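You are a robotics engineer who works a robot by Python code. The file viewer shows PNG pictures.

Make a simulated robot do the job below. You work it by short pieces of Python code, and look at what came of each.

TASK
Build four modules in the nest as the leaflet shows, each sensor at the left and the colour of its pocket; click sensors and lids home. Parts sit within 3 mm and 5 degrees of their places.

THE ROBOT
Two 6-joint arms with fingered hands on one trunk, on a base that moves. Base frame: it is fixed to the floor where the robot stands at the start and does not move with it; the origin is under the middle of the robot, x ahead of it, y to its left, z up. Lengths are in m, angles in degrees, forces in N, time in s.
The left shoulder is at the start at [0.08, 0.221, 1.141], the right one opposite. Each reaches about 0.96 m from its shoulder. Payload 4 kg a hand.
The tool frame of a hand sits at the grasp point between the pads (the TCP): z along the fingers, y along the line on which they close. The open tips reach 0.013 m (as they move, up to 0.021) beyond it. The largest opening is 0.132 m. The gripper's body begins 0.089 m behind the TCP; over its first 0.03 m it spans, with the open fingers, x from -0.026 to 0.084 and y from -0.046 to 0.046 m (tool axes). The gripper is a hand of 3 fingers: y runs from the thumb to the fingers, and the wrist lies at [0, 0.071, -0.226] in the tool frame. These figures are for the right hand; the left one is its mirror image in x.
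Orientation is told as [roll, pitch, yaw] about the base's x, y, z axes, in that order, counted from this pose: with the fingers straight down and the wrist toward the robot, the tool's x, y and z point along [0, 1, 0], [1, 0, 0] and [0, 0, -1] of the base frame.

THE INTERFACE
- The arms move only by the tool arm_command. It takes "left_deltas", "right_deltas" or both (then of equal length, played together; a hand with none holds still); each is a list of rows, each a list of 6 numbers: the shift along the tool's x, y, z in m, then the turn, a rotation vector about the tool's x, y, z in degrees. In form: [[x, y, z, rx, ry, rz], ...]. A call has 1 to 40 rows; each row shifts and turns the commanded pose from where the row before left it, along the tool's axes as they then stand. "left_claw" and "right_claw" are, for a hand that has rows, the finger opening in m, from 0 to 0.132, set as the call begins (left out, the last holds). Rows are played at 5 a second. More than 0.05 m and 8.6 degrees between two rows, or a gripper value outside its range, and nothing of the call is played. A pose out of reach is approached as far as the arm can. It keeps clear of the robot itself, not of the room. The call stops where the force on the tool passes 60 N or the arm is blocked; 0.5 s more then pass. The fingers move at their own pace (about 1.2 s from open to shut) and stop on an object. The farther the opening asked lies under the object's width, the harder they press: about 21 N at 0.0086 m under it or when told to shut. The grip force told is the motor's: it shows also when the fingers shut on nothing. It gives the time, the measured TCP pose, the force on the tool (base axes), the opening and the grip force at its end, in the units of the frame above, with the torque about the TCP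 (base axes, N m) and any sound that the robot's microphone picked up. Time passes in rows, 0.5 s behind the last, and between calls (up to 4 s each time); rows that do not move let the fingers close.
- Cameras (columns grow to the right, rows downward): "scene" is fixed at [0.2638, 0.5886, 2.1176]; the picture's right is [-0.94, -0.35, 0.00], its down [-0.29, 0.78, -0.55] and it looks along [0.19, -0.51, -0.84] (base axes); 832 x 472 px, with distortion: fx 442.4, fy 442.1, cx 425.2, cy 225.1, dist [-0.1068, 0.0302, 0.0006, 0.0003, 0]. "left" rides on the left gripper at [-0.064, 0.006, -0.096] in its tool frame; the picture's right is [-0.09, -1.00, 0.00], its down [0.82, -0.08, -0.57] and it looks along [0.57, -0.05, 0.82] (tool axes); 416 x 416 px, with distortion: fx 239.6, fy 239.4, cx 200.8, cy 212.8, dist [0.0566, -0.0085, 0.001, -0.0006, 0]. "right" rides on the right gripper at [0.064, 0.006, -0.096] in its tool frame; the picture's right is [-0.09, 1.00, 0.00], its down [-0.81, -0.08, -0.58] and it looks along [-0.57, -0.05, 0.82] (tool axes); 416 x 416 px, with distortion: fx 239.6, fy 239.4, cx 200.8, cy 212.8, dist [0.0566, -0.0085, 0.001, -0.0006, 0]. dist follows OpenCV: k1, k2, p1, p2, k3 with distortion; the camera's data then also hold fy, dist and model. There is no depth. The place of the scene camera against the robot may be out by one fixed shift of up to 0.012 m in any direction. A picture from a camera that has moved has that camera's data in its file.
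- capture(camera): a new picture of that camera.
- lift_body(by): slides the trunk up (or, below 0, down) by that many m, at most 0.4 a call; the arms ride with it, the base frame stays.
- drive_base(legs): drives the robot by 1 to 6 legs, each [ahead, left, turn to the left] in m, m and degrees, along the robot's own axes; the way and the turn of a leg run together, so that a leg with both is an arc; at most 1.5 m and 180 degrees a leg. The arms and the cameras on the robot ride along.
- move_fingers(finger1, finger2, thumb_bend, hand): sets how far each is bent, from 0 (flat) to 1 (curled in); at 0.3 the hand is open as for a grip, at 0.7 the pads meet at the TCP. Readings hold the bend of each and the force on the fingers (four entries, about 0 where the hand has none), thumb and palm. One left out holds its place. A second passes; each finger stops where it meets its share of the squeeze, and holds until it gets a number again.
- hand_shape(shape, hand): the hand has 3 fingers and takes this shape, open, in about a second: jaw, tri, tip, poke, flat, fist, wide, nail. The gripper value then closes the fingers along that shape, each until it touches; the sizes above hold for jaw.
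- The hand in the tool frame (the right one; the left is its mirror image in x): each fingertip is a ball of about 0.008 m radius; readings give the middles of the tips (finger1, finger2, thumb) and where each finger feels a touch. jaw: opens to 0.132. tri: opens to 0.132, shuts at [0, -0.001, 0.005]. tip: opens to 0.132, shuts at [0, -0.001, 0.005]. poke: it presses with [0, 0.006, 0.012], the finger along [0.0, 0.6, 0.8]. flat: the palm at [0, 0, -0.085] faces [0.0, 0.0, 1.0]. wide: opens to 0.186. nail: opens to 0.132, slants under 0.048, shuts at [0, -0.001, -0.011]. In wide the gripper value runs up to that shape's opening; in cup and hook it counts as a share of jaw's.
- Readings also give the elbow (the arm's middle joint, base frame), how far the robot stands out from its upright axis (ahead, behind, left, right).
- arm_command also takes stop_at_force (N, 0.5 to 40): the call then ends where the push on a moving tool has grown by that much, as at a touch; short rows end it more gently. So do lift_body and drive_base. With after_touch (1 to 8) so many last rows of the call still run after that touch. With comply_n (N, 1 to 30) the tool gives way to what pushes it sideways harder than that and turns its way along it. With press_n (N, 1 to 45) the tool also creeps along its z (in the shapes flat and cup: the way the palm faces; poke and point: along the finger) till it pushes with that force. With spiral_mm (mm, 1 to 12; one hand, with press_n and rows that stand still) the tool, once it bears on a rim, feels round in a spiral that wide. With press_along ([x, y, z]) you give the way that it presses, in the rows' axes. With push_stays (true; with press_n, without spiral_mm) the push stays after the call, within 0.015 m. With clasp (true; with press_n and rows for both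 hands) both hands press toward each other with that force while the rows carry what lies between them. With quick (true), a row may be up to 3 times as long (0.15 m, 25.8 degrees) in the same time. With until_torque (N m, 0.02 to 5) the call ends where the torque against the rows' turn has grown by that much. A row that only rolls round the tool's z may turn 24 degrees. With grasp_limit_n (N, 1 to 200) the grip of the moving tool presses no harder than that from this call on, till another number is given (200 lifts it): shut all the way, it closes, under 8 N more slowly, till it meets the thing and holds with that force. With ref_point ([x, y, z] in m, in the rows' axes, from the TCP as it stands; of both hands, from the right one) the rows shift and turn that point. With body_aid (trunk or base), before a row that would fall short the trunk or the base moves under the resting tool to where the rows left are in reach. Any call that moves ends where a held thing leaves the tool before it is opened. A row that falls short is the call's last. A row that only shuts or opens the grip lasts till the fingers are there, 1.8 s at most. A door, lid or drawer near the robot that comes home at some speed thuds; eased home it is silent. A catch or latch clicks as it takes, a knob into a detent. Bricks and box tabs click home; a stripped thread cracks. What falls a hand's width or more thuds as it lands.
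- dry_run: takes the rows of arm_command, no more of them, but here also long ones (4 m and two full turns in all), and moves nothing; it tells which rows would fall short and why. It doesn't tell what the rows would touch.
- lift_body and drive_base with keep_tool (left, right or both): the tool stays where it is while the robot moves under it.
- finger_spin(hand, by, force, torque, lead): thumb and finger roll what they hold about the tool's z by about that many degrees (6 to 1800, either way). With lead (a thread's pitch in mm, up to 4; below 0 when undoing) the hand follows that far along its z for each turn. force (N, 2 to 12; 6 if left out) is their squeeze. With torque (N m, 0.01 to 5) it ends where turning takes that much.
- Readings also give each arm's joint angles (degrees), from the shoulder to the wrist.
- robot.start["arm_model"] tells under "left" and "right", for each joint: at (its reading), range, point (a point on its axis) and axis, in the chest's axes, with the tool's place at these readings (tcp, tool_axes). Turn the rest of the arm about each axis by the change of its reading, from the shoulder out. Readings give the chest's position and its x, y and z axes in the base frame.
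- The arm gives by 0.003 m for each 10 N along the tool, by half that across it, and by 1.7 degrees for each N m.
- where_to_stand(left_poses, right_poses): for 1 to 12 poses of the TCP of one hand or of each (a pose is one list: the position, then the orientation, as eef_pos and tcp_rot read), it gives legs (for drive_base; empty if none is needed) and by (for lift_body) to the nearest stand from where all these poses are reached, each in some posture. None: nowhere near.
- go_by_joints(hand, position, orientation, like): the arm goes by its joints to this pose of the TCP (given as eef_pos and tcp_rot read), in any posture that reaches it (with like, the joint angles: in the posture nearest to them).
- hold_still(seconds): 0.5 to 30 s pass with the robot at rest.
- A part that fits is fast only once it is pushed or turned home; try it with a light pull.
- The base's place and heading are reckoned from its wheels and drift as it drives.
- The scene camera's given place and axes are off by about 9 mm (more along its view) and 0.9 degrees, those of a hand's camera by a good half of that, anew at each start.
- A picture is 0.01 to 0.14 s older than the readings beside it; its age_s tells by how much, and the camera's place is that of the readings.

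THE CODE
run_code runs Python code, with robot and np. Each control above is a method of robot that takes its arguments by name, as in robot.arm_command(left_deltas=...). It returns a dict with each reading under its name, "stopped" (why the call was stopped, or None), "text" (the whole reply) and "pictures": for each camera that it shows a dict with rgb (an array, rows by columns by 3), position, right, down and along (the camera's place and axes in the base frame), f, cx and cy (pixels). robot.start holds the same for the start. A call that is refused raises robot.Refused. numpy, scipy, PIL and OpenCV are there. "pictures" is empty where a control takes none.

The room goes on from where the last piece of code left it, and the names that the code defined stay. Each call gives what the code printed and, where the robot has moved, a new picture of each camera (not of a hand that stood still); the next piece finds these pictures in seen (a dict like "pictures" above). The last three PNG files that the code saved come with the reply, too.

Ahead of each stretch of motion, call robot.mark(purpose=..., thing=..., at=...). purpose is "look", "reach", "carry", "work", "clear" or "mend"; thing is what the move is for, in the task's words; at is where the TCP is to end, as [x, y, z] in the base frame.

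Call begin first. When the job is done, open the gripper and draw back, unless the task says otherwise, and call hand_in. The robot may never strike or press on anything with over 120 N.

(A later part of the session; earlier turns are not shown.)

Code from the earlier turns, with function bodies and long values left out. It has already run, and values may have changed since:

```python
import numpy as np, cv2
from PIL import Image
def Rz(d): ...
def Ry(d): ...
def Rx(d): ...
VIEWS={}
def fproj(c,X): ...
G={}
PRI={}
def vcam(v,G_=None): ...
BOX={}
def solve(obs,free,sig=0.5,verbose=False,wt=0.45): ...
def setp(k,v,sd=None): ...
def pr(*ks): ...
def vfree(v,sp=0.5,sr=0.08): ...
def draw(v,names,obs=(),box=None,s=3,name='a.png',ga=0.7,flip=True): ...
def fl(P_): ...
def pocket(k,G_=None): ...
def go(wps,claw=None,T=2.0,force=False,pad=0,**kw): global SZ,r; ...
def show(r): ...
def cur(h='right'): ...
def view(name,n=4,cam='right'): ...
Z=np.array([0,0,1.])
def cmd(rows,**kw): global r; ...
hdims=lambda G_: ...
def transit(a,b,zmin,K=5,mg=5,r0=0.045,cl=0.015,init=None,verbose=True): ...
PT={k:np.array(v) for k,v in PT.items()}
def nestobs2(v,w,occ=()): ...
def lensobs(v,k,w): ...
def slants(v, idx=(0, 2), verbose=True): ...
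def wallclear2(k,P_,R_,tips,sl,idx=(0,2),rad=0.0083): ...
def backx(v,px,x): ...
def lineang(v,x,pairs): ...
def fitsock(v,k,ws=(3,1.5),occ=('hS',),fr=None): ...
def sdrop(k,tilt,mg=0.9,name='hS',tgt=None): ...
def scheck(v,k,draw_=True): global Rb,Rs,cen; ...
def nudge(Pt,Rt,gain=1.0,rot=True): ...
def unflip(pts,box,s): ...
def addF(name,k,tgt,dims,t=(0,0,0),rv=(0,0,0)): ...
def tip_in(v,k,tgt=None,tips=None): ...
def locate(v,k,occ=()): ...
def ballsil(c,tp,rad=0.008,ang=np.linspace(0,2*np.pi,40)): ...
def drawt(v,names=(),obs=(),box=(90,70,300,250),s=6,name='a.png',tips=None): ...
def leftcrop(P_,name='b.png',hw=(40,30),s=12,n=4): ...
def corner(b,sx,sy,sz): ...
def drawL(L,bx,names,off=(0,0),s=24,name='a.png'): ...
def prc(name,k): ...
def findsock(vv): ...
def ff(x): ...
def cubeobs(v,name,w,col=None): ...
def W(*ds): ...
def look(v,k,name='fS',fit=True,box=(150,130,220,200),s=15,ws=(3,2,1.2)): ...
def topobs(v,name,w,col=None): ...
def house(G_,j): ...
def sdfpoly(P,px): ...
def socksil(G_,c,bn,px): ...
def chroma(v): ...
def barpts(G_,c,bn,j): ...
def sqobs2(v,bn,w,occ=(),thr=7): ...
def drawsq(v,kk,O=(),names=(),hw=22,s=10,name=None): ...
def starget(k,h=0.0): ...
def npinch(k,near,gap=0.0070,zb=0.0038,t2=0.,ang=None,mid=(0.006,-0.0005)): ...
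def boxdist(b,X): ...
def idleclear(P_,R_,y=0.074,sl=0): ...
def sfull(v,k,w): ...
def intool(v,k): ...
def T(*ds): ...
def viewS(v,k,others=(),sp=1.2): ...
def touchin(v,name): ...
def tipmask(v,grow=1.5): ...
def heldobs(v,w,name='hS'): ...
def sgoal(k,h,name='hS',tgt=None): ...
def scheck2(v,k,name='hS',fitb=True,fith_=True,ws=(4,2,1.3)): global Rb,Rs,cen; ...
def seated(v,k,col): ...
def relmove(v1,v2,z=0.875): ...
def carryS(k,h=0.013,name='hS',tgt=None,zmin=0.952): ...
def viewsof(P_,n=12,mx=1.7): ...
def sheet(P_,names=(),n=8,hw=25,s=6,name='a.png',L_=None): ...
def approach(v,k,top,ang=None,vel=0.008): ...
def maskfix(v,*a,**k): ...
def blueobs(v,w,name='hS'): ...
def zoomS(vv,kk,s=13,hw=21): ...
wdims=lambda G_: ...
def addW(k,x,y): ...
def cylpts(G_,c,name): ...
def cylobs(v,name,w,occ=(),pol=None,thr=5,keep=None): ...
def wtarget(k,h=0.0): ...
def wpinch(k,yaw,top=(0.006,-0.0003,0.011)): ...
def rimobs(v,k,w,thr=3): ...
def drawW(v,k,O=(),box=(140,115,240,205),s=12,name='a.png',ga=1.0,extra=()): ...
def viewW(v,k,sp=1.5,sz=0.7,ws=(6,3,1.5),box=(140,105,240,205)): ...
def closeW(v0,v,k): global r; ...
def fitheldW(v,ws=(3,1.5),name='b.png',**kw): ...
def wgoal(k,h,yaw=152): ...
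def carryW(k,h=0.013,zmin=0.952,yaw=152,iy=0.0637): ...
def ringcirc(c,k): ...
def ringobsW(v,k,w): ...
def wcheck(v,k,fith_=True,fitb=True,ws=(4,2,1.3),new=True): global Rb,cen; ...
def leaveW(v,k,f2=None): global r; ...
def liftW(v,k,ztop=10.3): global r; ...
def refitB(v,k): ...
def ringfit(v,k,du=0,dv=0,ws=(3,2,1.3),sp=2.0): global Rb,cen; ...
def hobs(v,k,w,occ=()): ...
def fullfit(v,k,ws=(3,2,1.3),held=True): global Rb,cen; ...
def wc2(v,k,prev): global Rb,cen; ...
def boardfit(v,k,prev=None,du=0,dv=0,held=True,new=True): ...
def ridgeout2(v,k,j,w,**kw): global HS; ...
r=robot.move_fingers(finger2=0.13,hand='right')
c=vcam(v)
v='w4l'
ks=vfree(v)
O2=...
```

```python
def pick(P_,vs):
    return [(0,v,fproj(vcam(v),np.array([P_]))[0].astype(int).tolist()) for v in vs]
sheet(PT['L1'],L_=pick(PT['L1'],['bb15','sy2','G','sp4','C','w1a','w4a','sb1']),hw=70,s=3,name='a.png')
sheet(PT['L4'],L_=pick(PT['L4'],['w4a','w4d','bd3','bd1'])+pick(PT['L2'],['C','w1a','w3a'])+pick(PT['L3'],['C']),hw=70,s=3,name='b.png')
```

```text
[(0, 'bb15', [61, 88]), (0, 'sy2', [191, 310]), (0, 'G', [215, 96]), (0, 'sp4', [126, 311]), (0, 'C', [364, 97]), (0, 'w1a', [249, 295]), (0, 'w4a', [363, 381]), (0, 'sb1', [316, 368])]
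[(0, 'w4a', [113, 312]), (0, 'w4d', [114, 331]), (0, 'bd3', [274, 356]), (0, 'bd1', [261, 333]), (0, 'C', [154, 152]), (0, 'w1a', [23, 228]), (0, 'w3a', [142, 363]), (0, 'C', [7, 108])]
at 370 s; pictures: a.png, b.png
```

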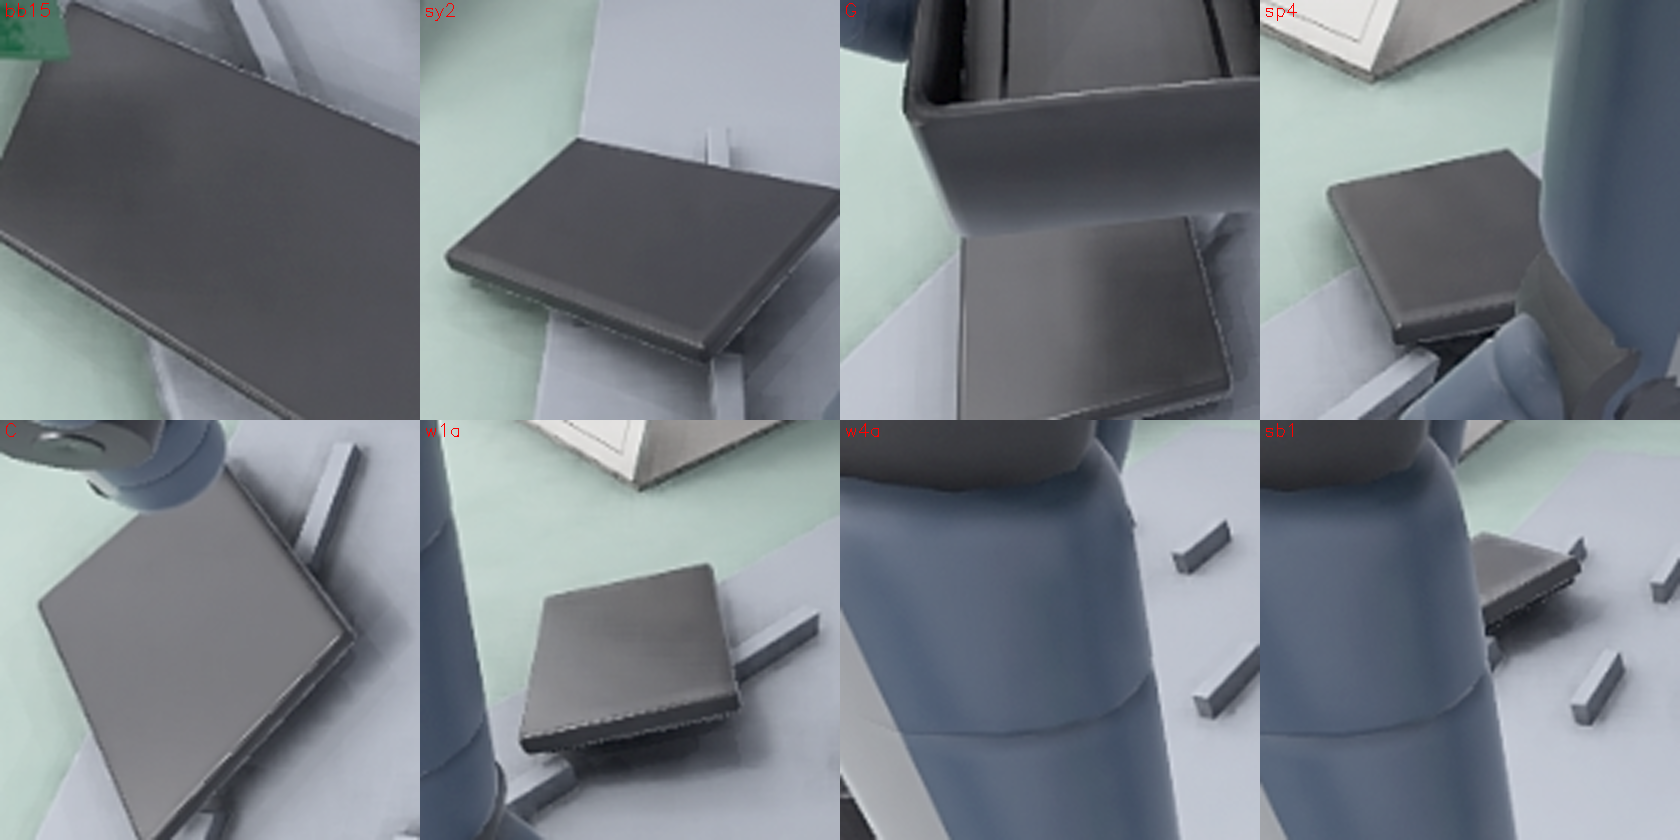

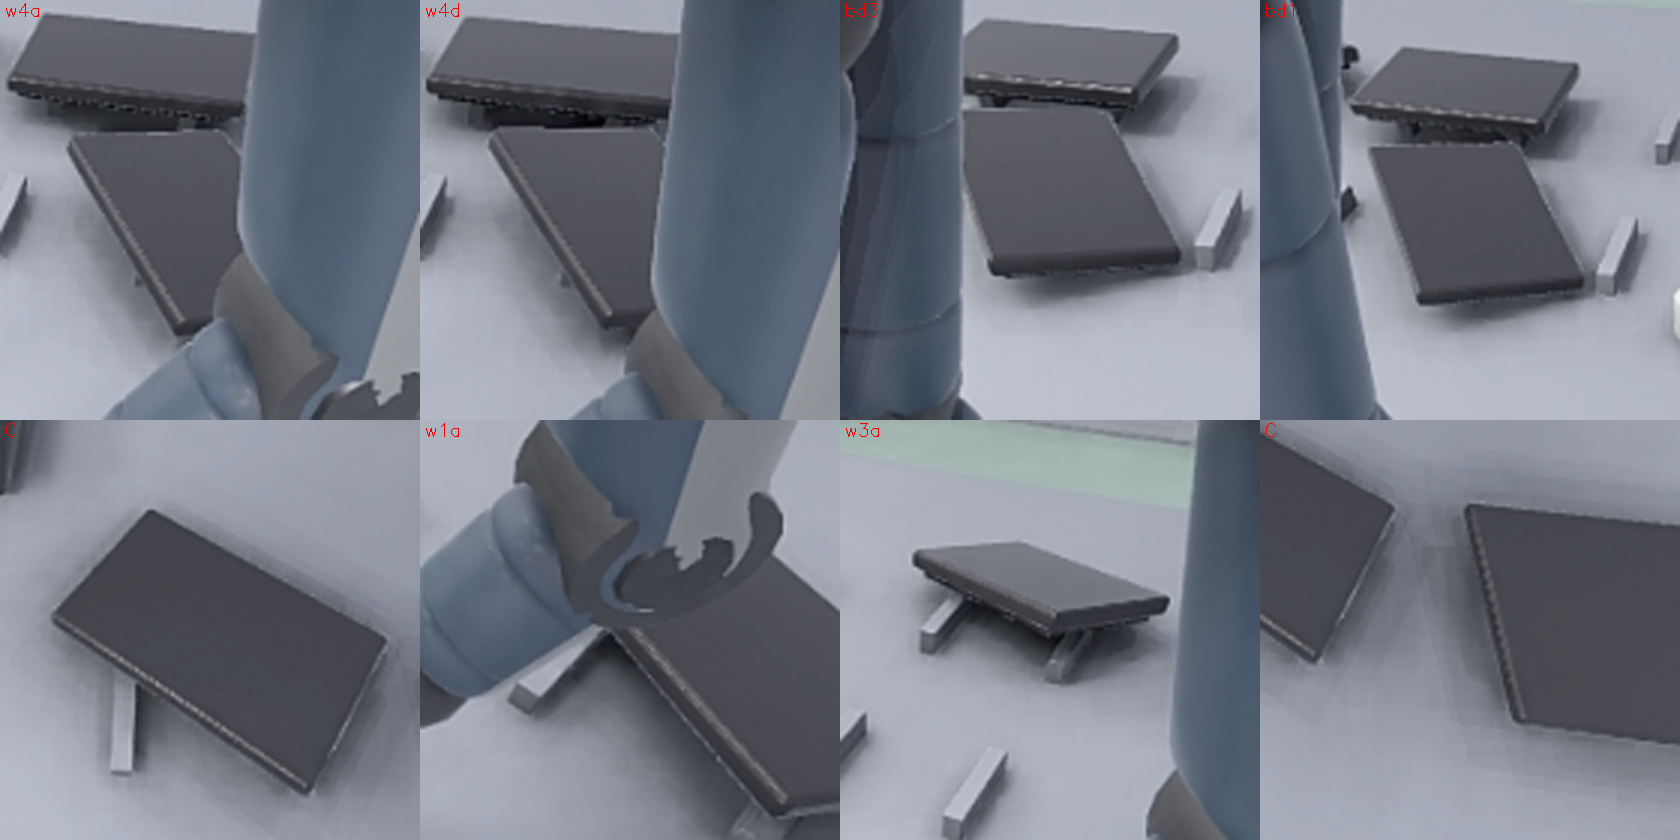

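```python
print(hdims(G))
print(list(VIEWS.keys()))
```

```text
((np.float64(0.040994813170103124), np.float64(0.02742308436966476), np.float64(0.016860132986660666)), (np.float64(0.001235357181987646), np.float64(0.0021973208828481344)))
['A', 'LA', 'B', 'C', 'D', 'E', 'F', 'G', 'G2', 'G3', 'G4', 'G5', 'G6', 'I1', 'I2', 'I3', 'J1', 'J2', 'J3', 'J4', 'K1', 'K2', 'K3', 'M1', 'M2', 'M3', 'M4', 'N1', 'N2', 'N3', 'O1', 'O2', 'O3', 'O4', 'Q1', 'bb9', 'bb10', 'bb11', 'bb12', 'bb13', 'bb14', 'bb15', 'bb16', 'bb17', 'bb18', 'bb19', 'bb20', 'bb21', 'bd1', 'bd2', 'bd3', 'bd4', 'bd5', 'bd6', 'bd7', 'bd8', 'bd9', 'bd10', 'bd11', 'bd12', 'bc1', 'bc2', 'bc3', 'bc4', 'bc5', 'bc6', 'bc7', 'bc8', 'bc9', 'ba1', 'ba2', 'ba3', 'ba4', 'ba5', 'ba6', 'ba7', 'ba8', 'ba9', 'sy1', 'sy2', 'sy3', 'sy4', 'sy5', 'sy6', 'sy7', 'sy8', 'sy9', 'sy10', 'y_re', 'y_r1', 'y_r2', 'y_m1', 'y_m2', 'y_m3', 'y_m4', 'y_m5', 'y_m6', 'y_m7', 'y_m8', 'y_m9', 'y_d', 'sp1', 'sp2', 'sp3', 'sp4', 'sp5', 'sp6', 'sp7', 'sp8', 'sp9', 'sp10', 'sp11', 'sr1', 'sr2', 'sr3', 'sr4', 'sr5', 'sr6', 'sr7', 'sr8', 'sr9', 'sr10', 'sb1', 'sb2', 'sb3', 'sb4', 'sb5', 'sb6', 'sb7', 'sb8', 'sb9', 'sb9b', 'sb10', 'sb11', 'sb12', 'w1a', 'w1b', 'w1c', 'w1d', 'w1e', 'w1f', 'w1g', 'w1h', 'w1i', 'w1j', 'w1k', 'w1l', 'w3a', 'w3b', 'w3c', 'w3d', 'w3e', 'w3f', 'w3g', 'w3h', 'w3i', 'w3j', 'w3k', 'w3l', 'w3m', 'w4a', 'w4b', 'w4c', 'w4d', 'w4e', 'w4f', 'w4g', 'w4h', 'w4i', 'w4j', 'w4k', 'w4l']
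at 370 s; pictures: none, as the robot has not moved
```

```python
setp('lL',0.082,0.002); setp('lW',0.055,0.002); setp('lT',0.005,0.002); setp('lrb',0.0006,0.0003)
ldims=lambda G_:((G_['lL']/2,G_['lW']/2,G_['lT']/2),G_['lrb'])
def addL(n,x,y,z,a):
    setp(n+'x',x,0.01); setp(n+'y',y,0.01); setp(n+'z',z,0.004); setp(n+'a',a,8); setp(n+'p',0,4); setp(n+'q',0,4)
    BOX[n]=lambda G_,c:(np.array([G_[n+'x'],G_[n+'y'],G_[n+'z']]),Rz(G_[n+'a'])@Ry(G_[n+'p'])@Rx(G_[n+'q']))+ldims(G_)
for n,a in zip(('L1','L2','L3','L4'),(39,46,74,12)): addL(n,PT[n][0],PT[n][1],0.8835,a)
LS=['L1','L2','L3','L4']
def sheetv(vs,names,obs=(),s=2,name='a.png',box=None,nc=4):
    ims=[]
    for v in vs:
        im=np.ascontiguousarray(draw(v,names,obs,s=s,name=None,box=box)); cv2.putText(im,v,(4,20),0,0.8,(255,0,0),2); ims.append(im)
    while len(ims)%nc: ims.append(ims[0]*0)
    Image.fromarray(np.vstack([np.hstack(ims[i:i+nc]) for i in range(0,len(ims),nc)])).save(name)
sheetv(['sy1','sr1','w1a','w3a'],LS,nc=2,name='a.png'); sheetv(['w4a','bd1','C','bb15'],LS,nc=2,name='b.png')
```

```text
at 370 s; pictures: a.png, b.png
```

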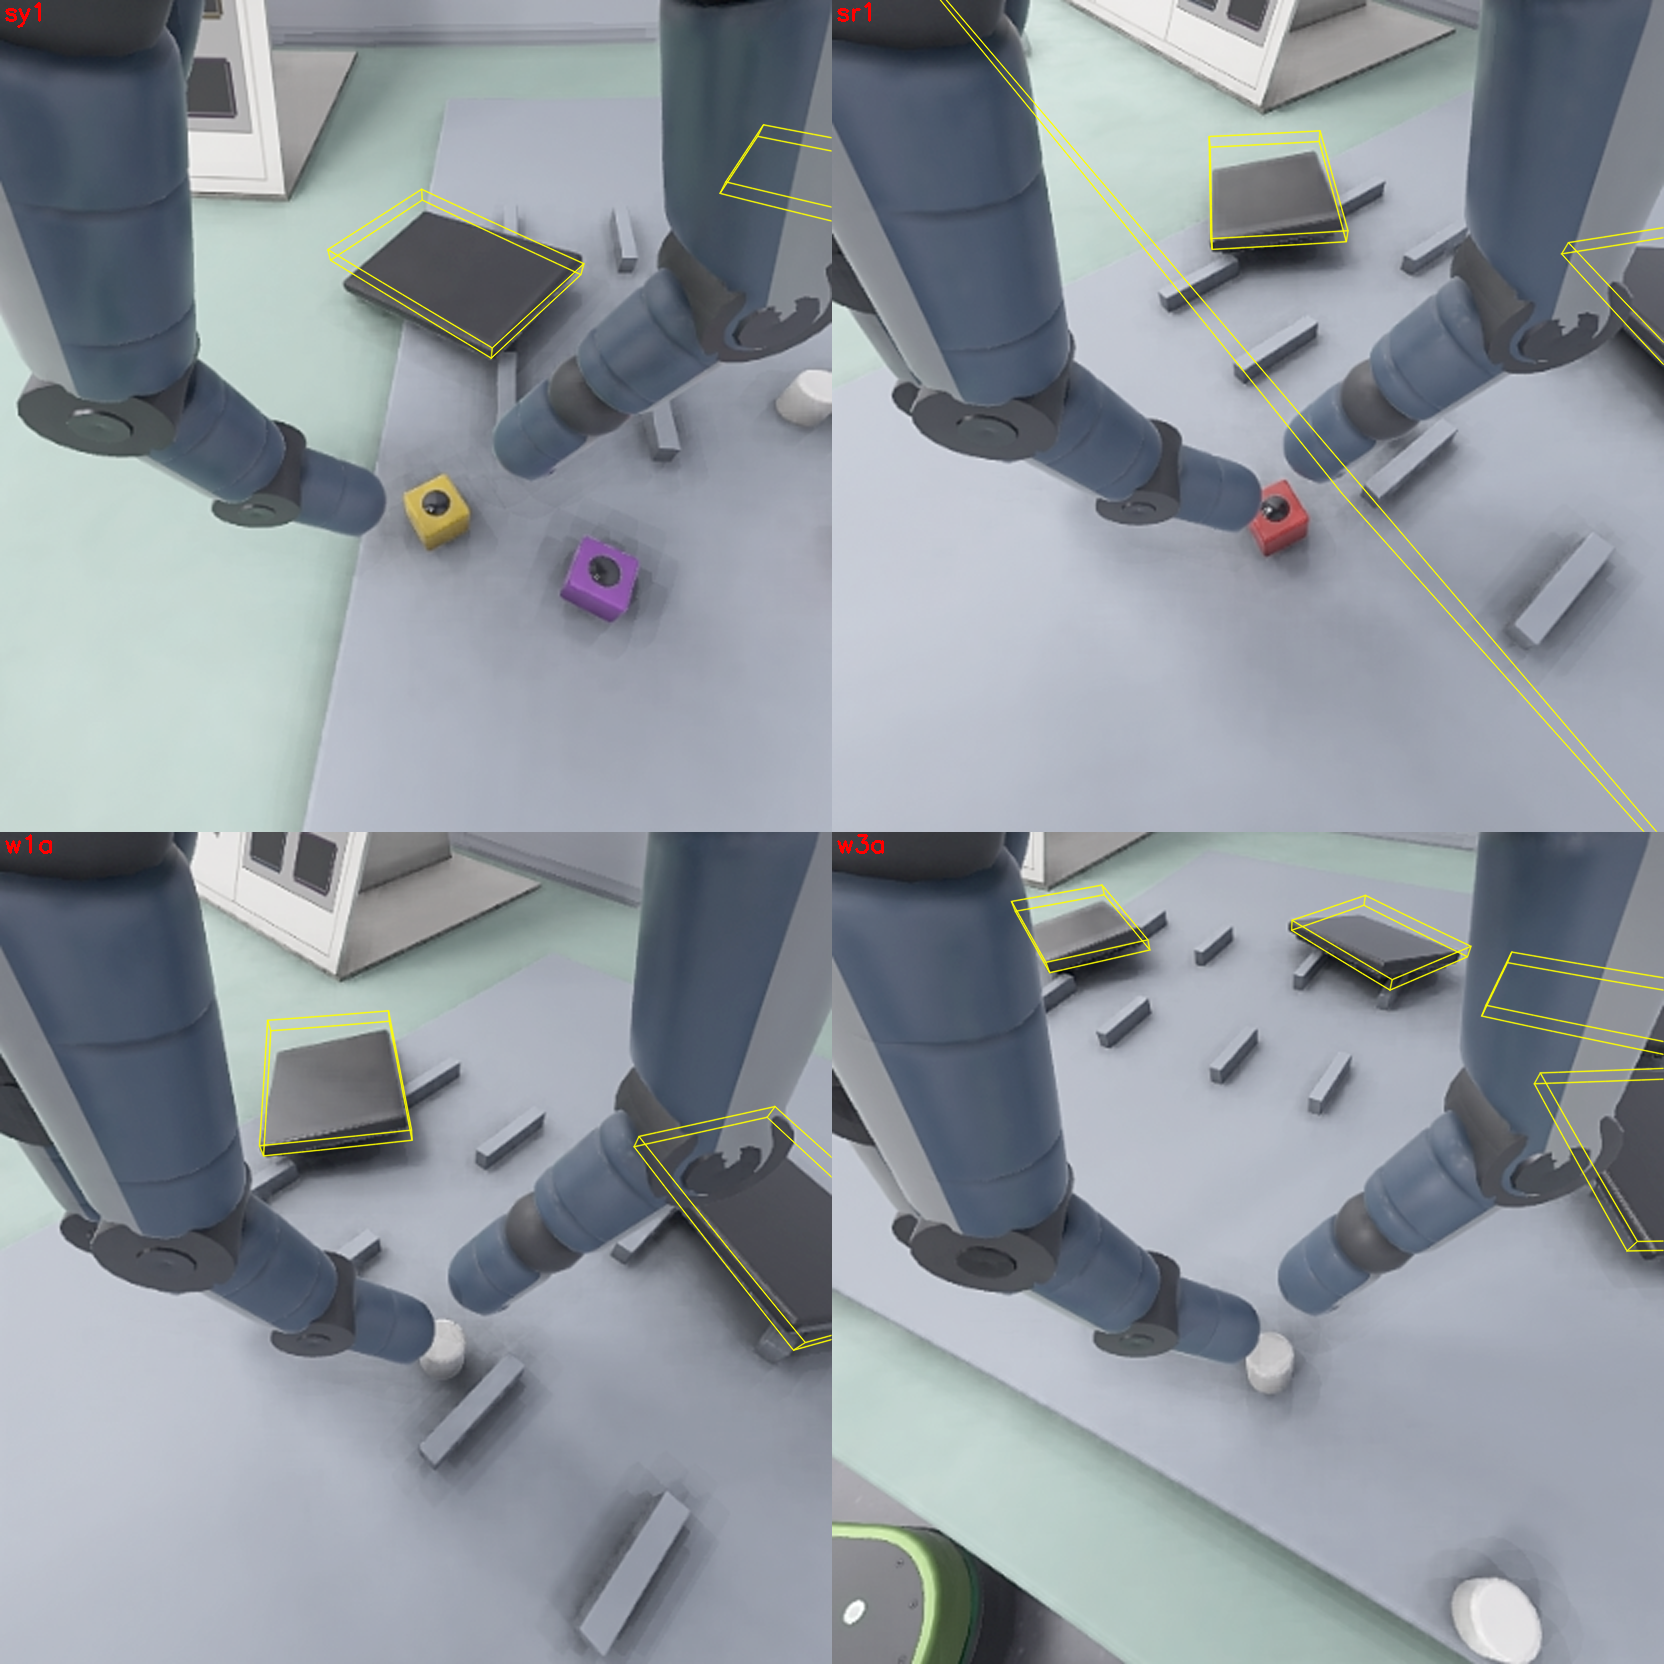

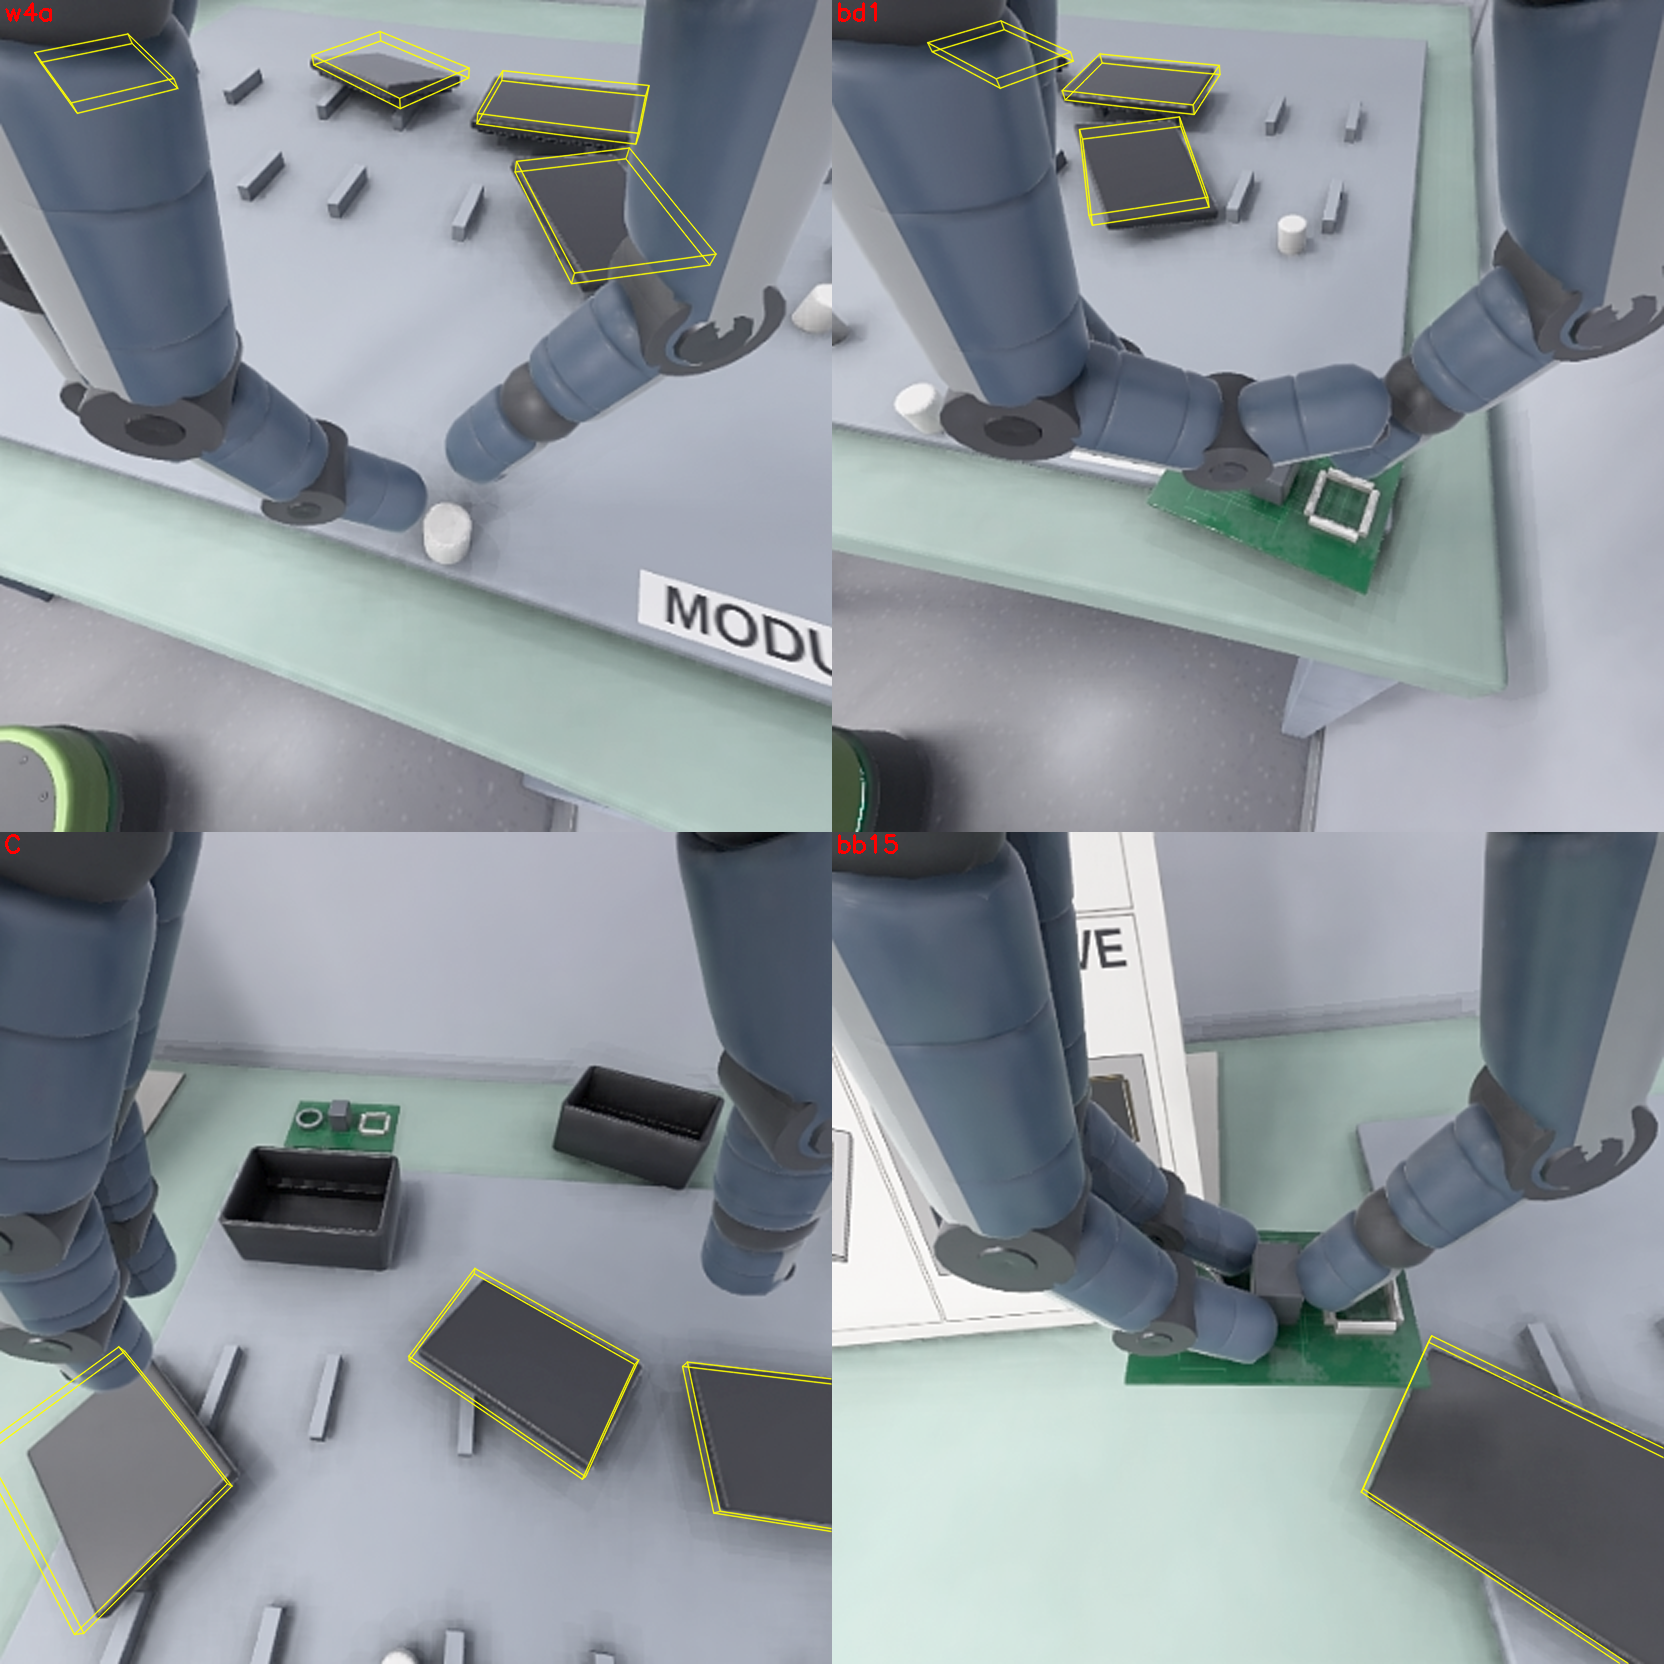

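```python
def cornerobs(v,n,pts,off=(0,0),s=2):
    pts=415.5-(np.array(pts,float)-off+0.5)/s; c=vcam(v); b=BOX[n](G,c); S_=[(a,b_) for a in(-1,1) for b_ in(-1,1)]
    M=fproj(c,np.array([corner(b,a,b_,1) for a,b_ in S_]))
    from scipy.optimize import linear_sum_assignment
    i,j=linear_sum_assignment(((pts[:,None]-M[None])**2).sum(2)); S2=[S_[k] for k in j]
    return dict(v=v,name=n+'c',me=pts[i],fn=lambda G_,c:(fproj(c,np.array([corner(BOX[n](G_,c),a,b_,1) for a,b_ in S2]))-pts[i]).ravel()*0.3)
LK=lambda n:[n+q for q in 'xyzapq']
for n in LS: PRI[n+'p']=PRI[n+'q']=(0,15)
O=[cornerobs('sy1','L1',[(424,211),(581,254),(492,346),(344,285)]),cornerobs('sr1','L1',[(1213,170),(1315,152),(1343,224),(1212,239)],(832,0)),cornerobs('w1a','L1',[(277,1052),(388,1030),(407,1121),(263,1142)],(0,832))]
solve(O,LK('L1'),verbose=True); pr(*LK('L1'))
O=[cornerobs('w3a','L2',[(1290,921),(1357,914),(1458,951),(1385,963)],(832,832)),cornerobs('w4a','L2',[(312,58),(376,53),(460,76),(400,87)]),cornerobs('C','L2',[(476,1277),(644,1370),(587,1470),(414,1350)],(0,832))]
solve(O,LK('L2'),verbose=True); pr(*LK('L2'))
O=[cornerobs('bd1','L4',[(1077,124),(1181,122),(1218,208),(1108,219)],(832,0)),cornerobs('w4a','L4',[(511,160),(580,283)])]
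solve(O,LK('L4'),verbose=True); pr(*LK('L4'))
O=[cornerobs('bd1','L3',[(1098,58),(1218,69),(1192,100),(1063,93)],(832,0)),cornerobs('w4a','L3',[(497,77),(472,120)]),cornerobs('C','L3',[(688,1367),(726,1507)],(0,832))]
solve(O,LK('L3'),verbose=True); pr(*LK('L3'))
sheetv(['sy1','sr1','w1a','w3a'],LS,nc=2,name='a.png'); sheetv(['w4a','bd1','C','bb15'],LS,nc=2,name='b.png')
```

```text
sr1 L1c:8/0.35
sy1 L1c:8/0.24
w1a L1c:8/0.27
L1x=0.7003(0.0020)  L1y=-0.4016(0.0013)  L1z=0.8786(0.0016)  L1a=38.9199(1.4736)  L1p=10.2095(1.5285)  L1q=-4.6751(2.3914)
C L2c:8/0.45
w3a L2c:8/0.27
w4a L2c:8/0.44
L2x=0.7150(0.0021)  L2y=-0.5695(0.0016)  L2z=0.8817(0.0016)  L2a=44.8796(2.0789)  L2p=5.0124(1.9890)  L2q=9.3471(2.6928)
bd1 L4c:8/0.33
w4a L4c:4/0.36
L4x=0.5664(0.0054)  L4y=-0.6776(0.0020)  L4z=0.8817(0.0030)  L4a=14.0345(2.6578)  L4p=-3.0358(2.5641)  L4q=3.9544(3.7093)
C L3c:4/0.43
bd1 L3c:8/0.18
w4a L3c:4/0.64
L3x=0.6638(0.0029)  L3y=-0.6701(0.0017)  L3z=0.8831(0.0019)  L3a=74.8564(2.8204)  L3p=1.4210(2.6796)  L3q=2.0023(3.3621)
at 370 s; pictures: a.png, b.png
```

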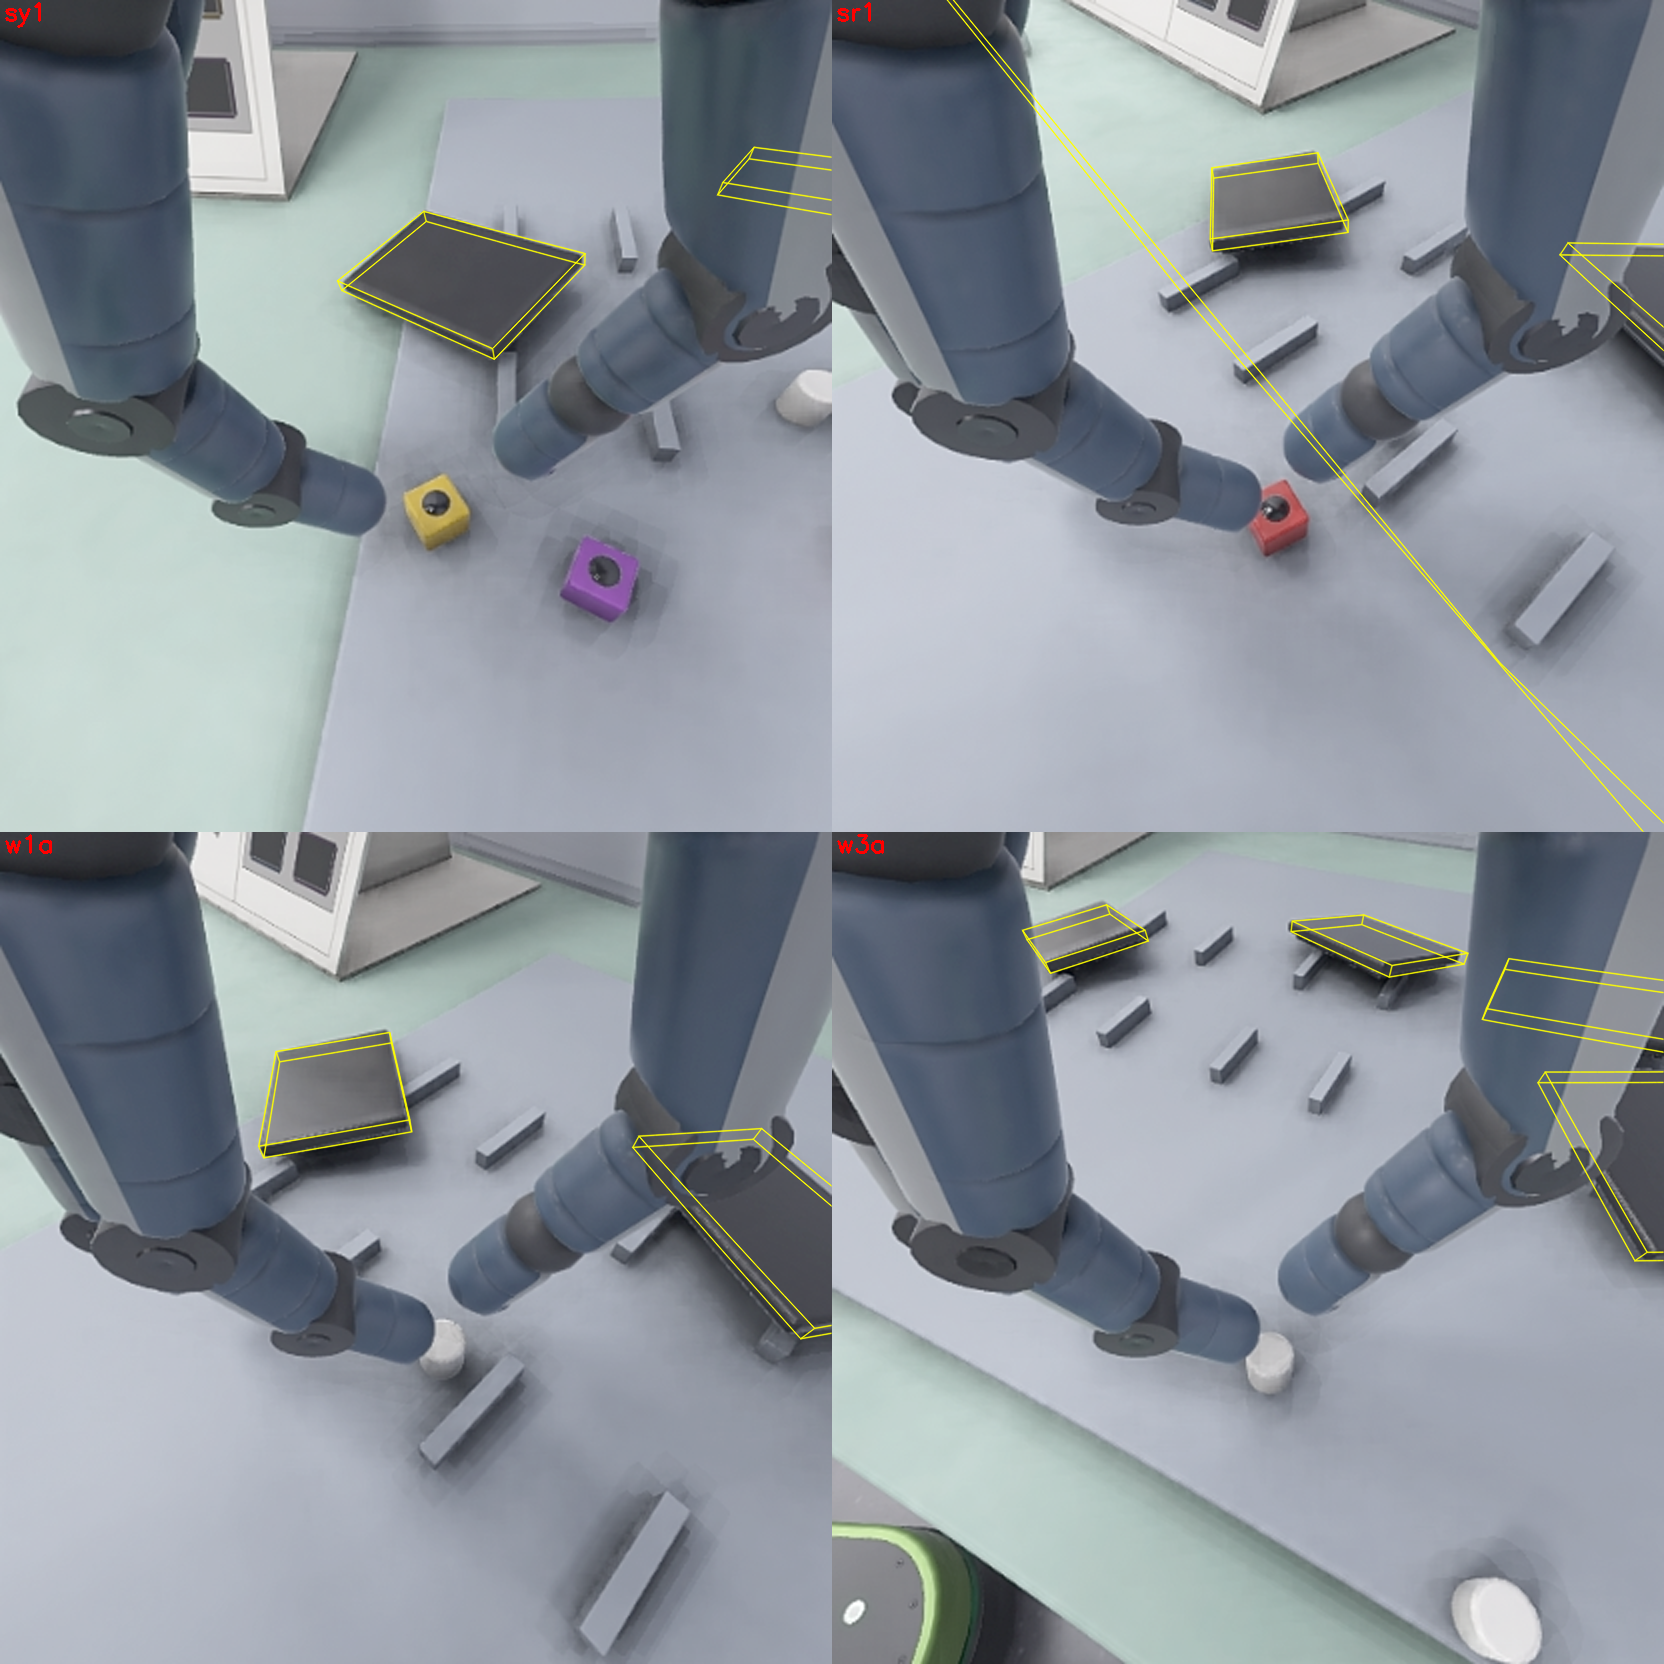

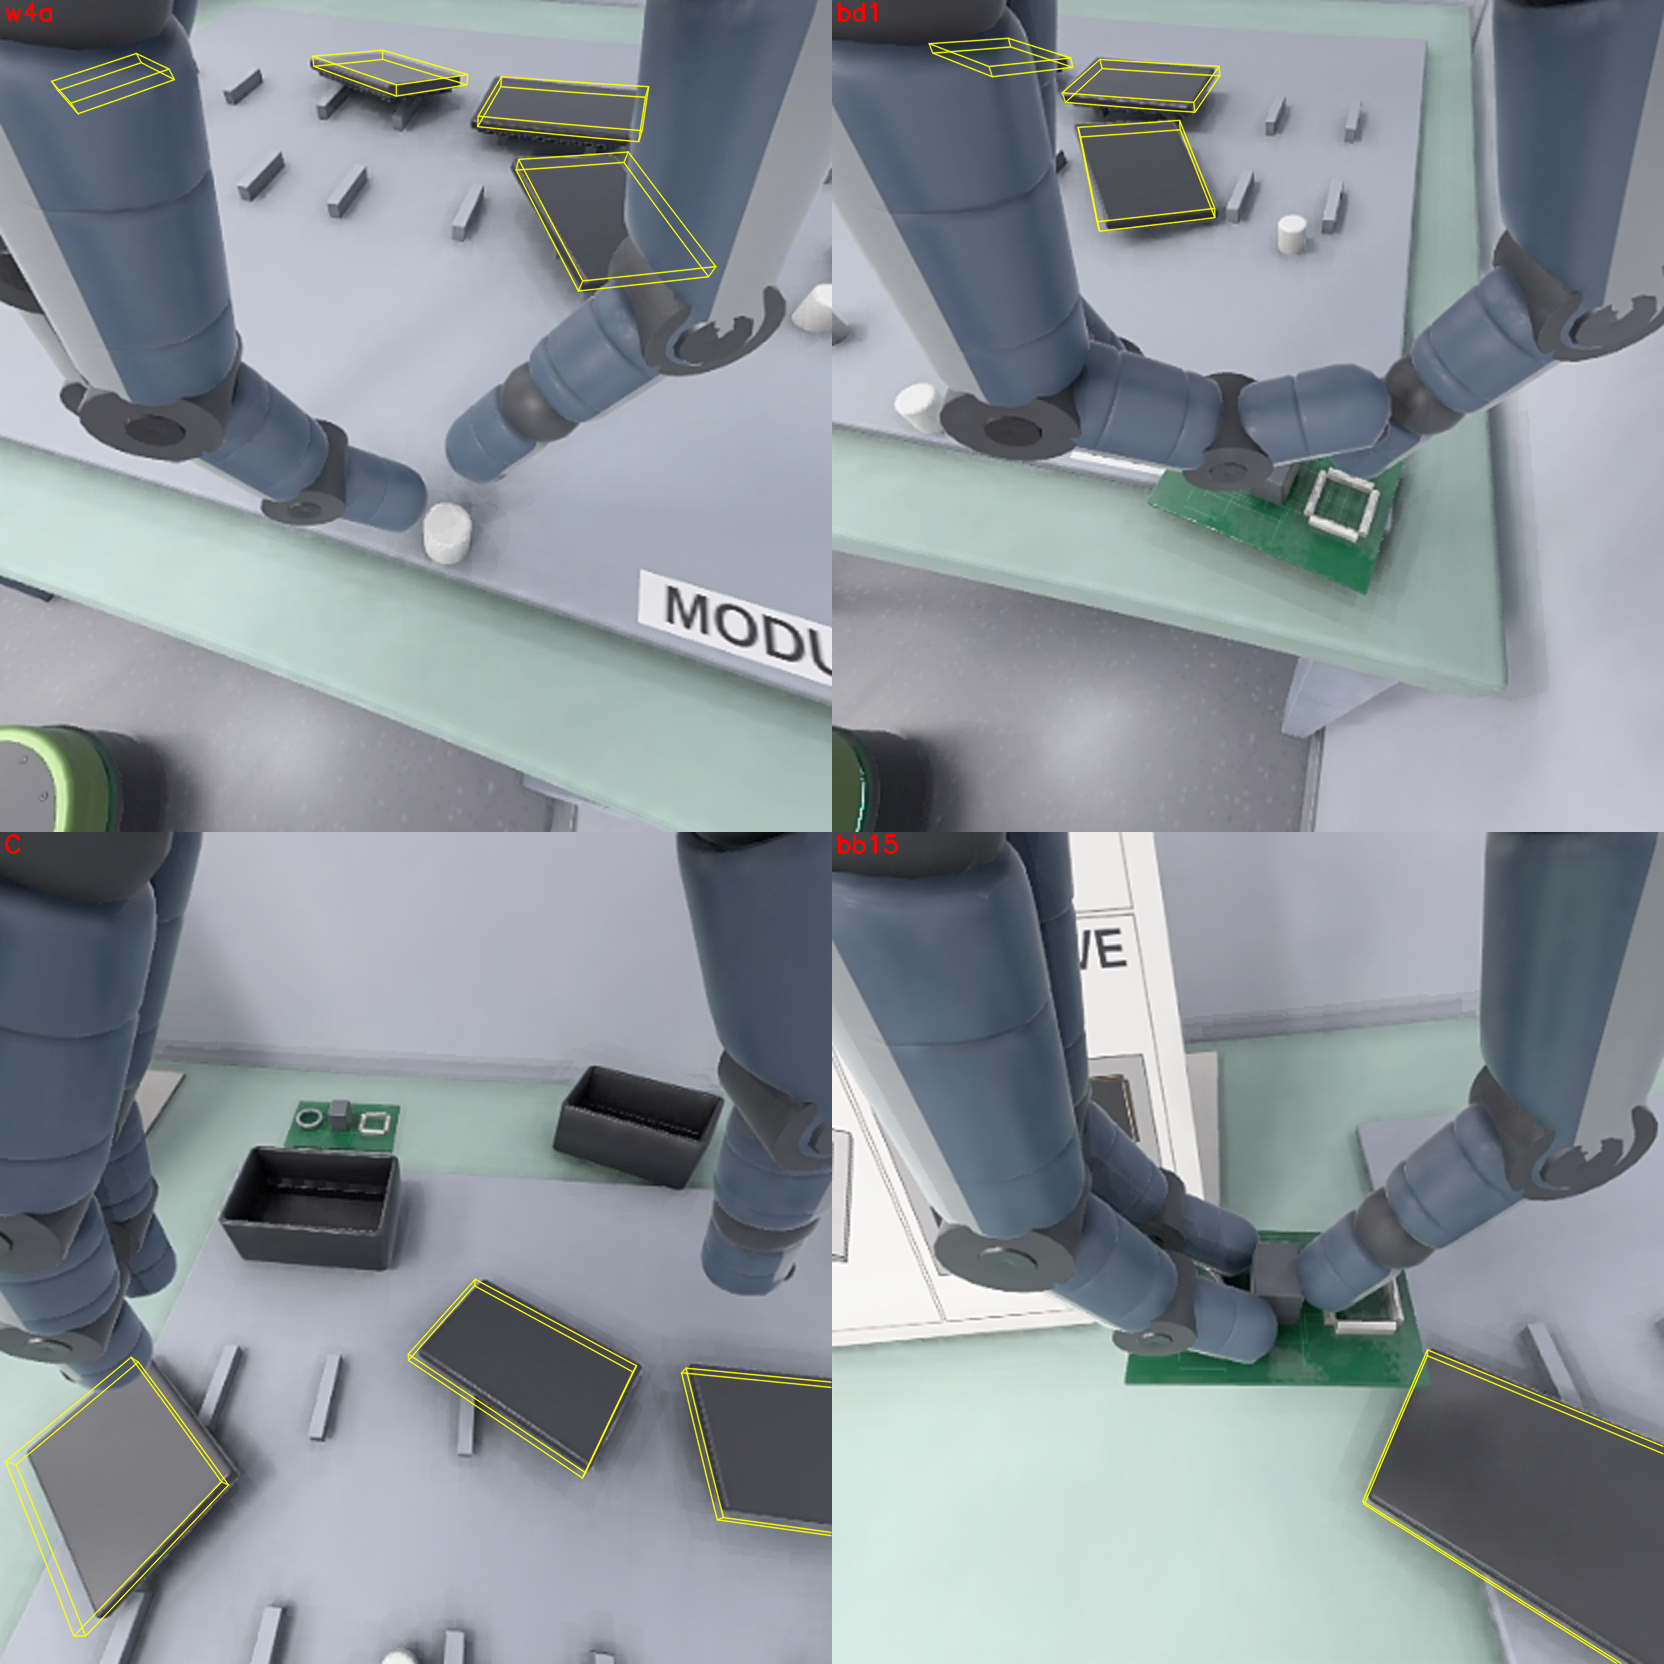

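```python
PS,RS=wpinch('W2',100); print(PS)
robot.mark(purpose='reach',thing='white cylinder',at=fl(PS))
go(transit(cur(),(PS+Z*0.042,RS),0.945,verbose=False)+[(PS+Z*0.019,RS,0.02)])
print(r['right_bend'],r['right_fingertips'])
t=viewW('w2a','W2',sp=3,ws=(8,4,1.5))
tp=PS+RS@np.array(r['right_fingertips'][1]); print('finger2 at pinch pose',tp,[round(float(boxdist(BOX[n](G,None),tp[None]).min()-0.01)*1e3,1) for n in LS])
```

```text
[ 0.5237356  -0.74912741  0.8933    ]
rows 23 margins [37 13 34 29 33 12 28] max step 9.2 room 0.032 q_end [  70   31    0   54  -15  -48 -156]
t 375.6 stopped None | P [0.5241, -0.7454, 0.9133] rpy [0.3, 0.1, 100.4] F [0.5, -0.3, 0.3] M [0.01, -0.02, -0.05] open 0.0106 grip 0.1 ff [0.1, 0.0, 0.1, 0.1, 0.1, 0.1]
   err mm/deg [0.4 3.7 1. ] [-0.15  0.28  0.4 ]
[0.68, 0.22, 0.69] [[0.0117, 0.0123, 0.0055], [-0.0116, 0.0819, 0.0002], [0.0006, -0.0107, 0.0038]]
w2a W2:51/0.20 rim:15/0.31
view [ 2.3  0.2 -0.3] [0.3 0.1 0.6]
top in tool [ 9.2 -3.  31.4]
finger2 at pinch pose [ 0.52093759 -0.66645734  0.8931    ] [263.7, 160.3, 101.6, -0.5]
at 376 s; pictures: scene, right, a.png
```

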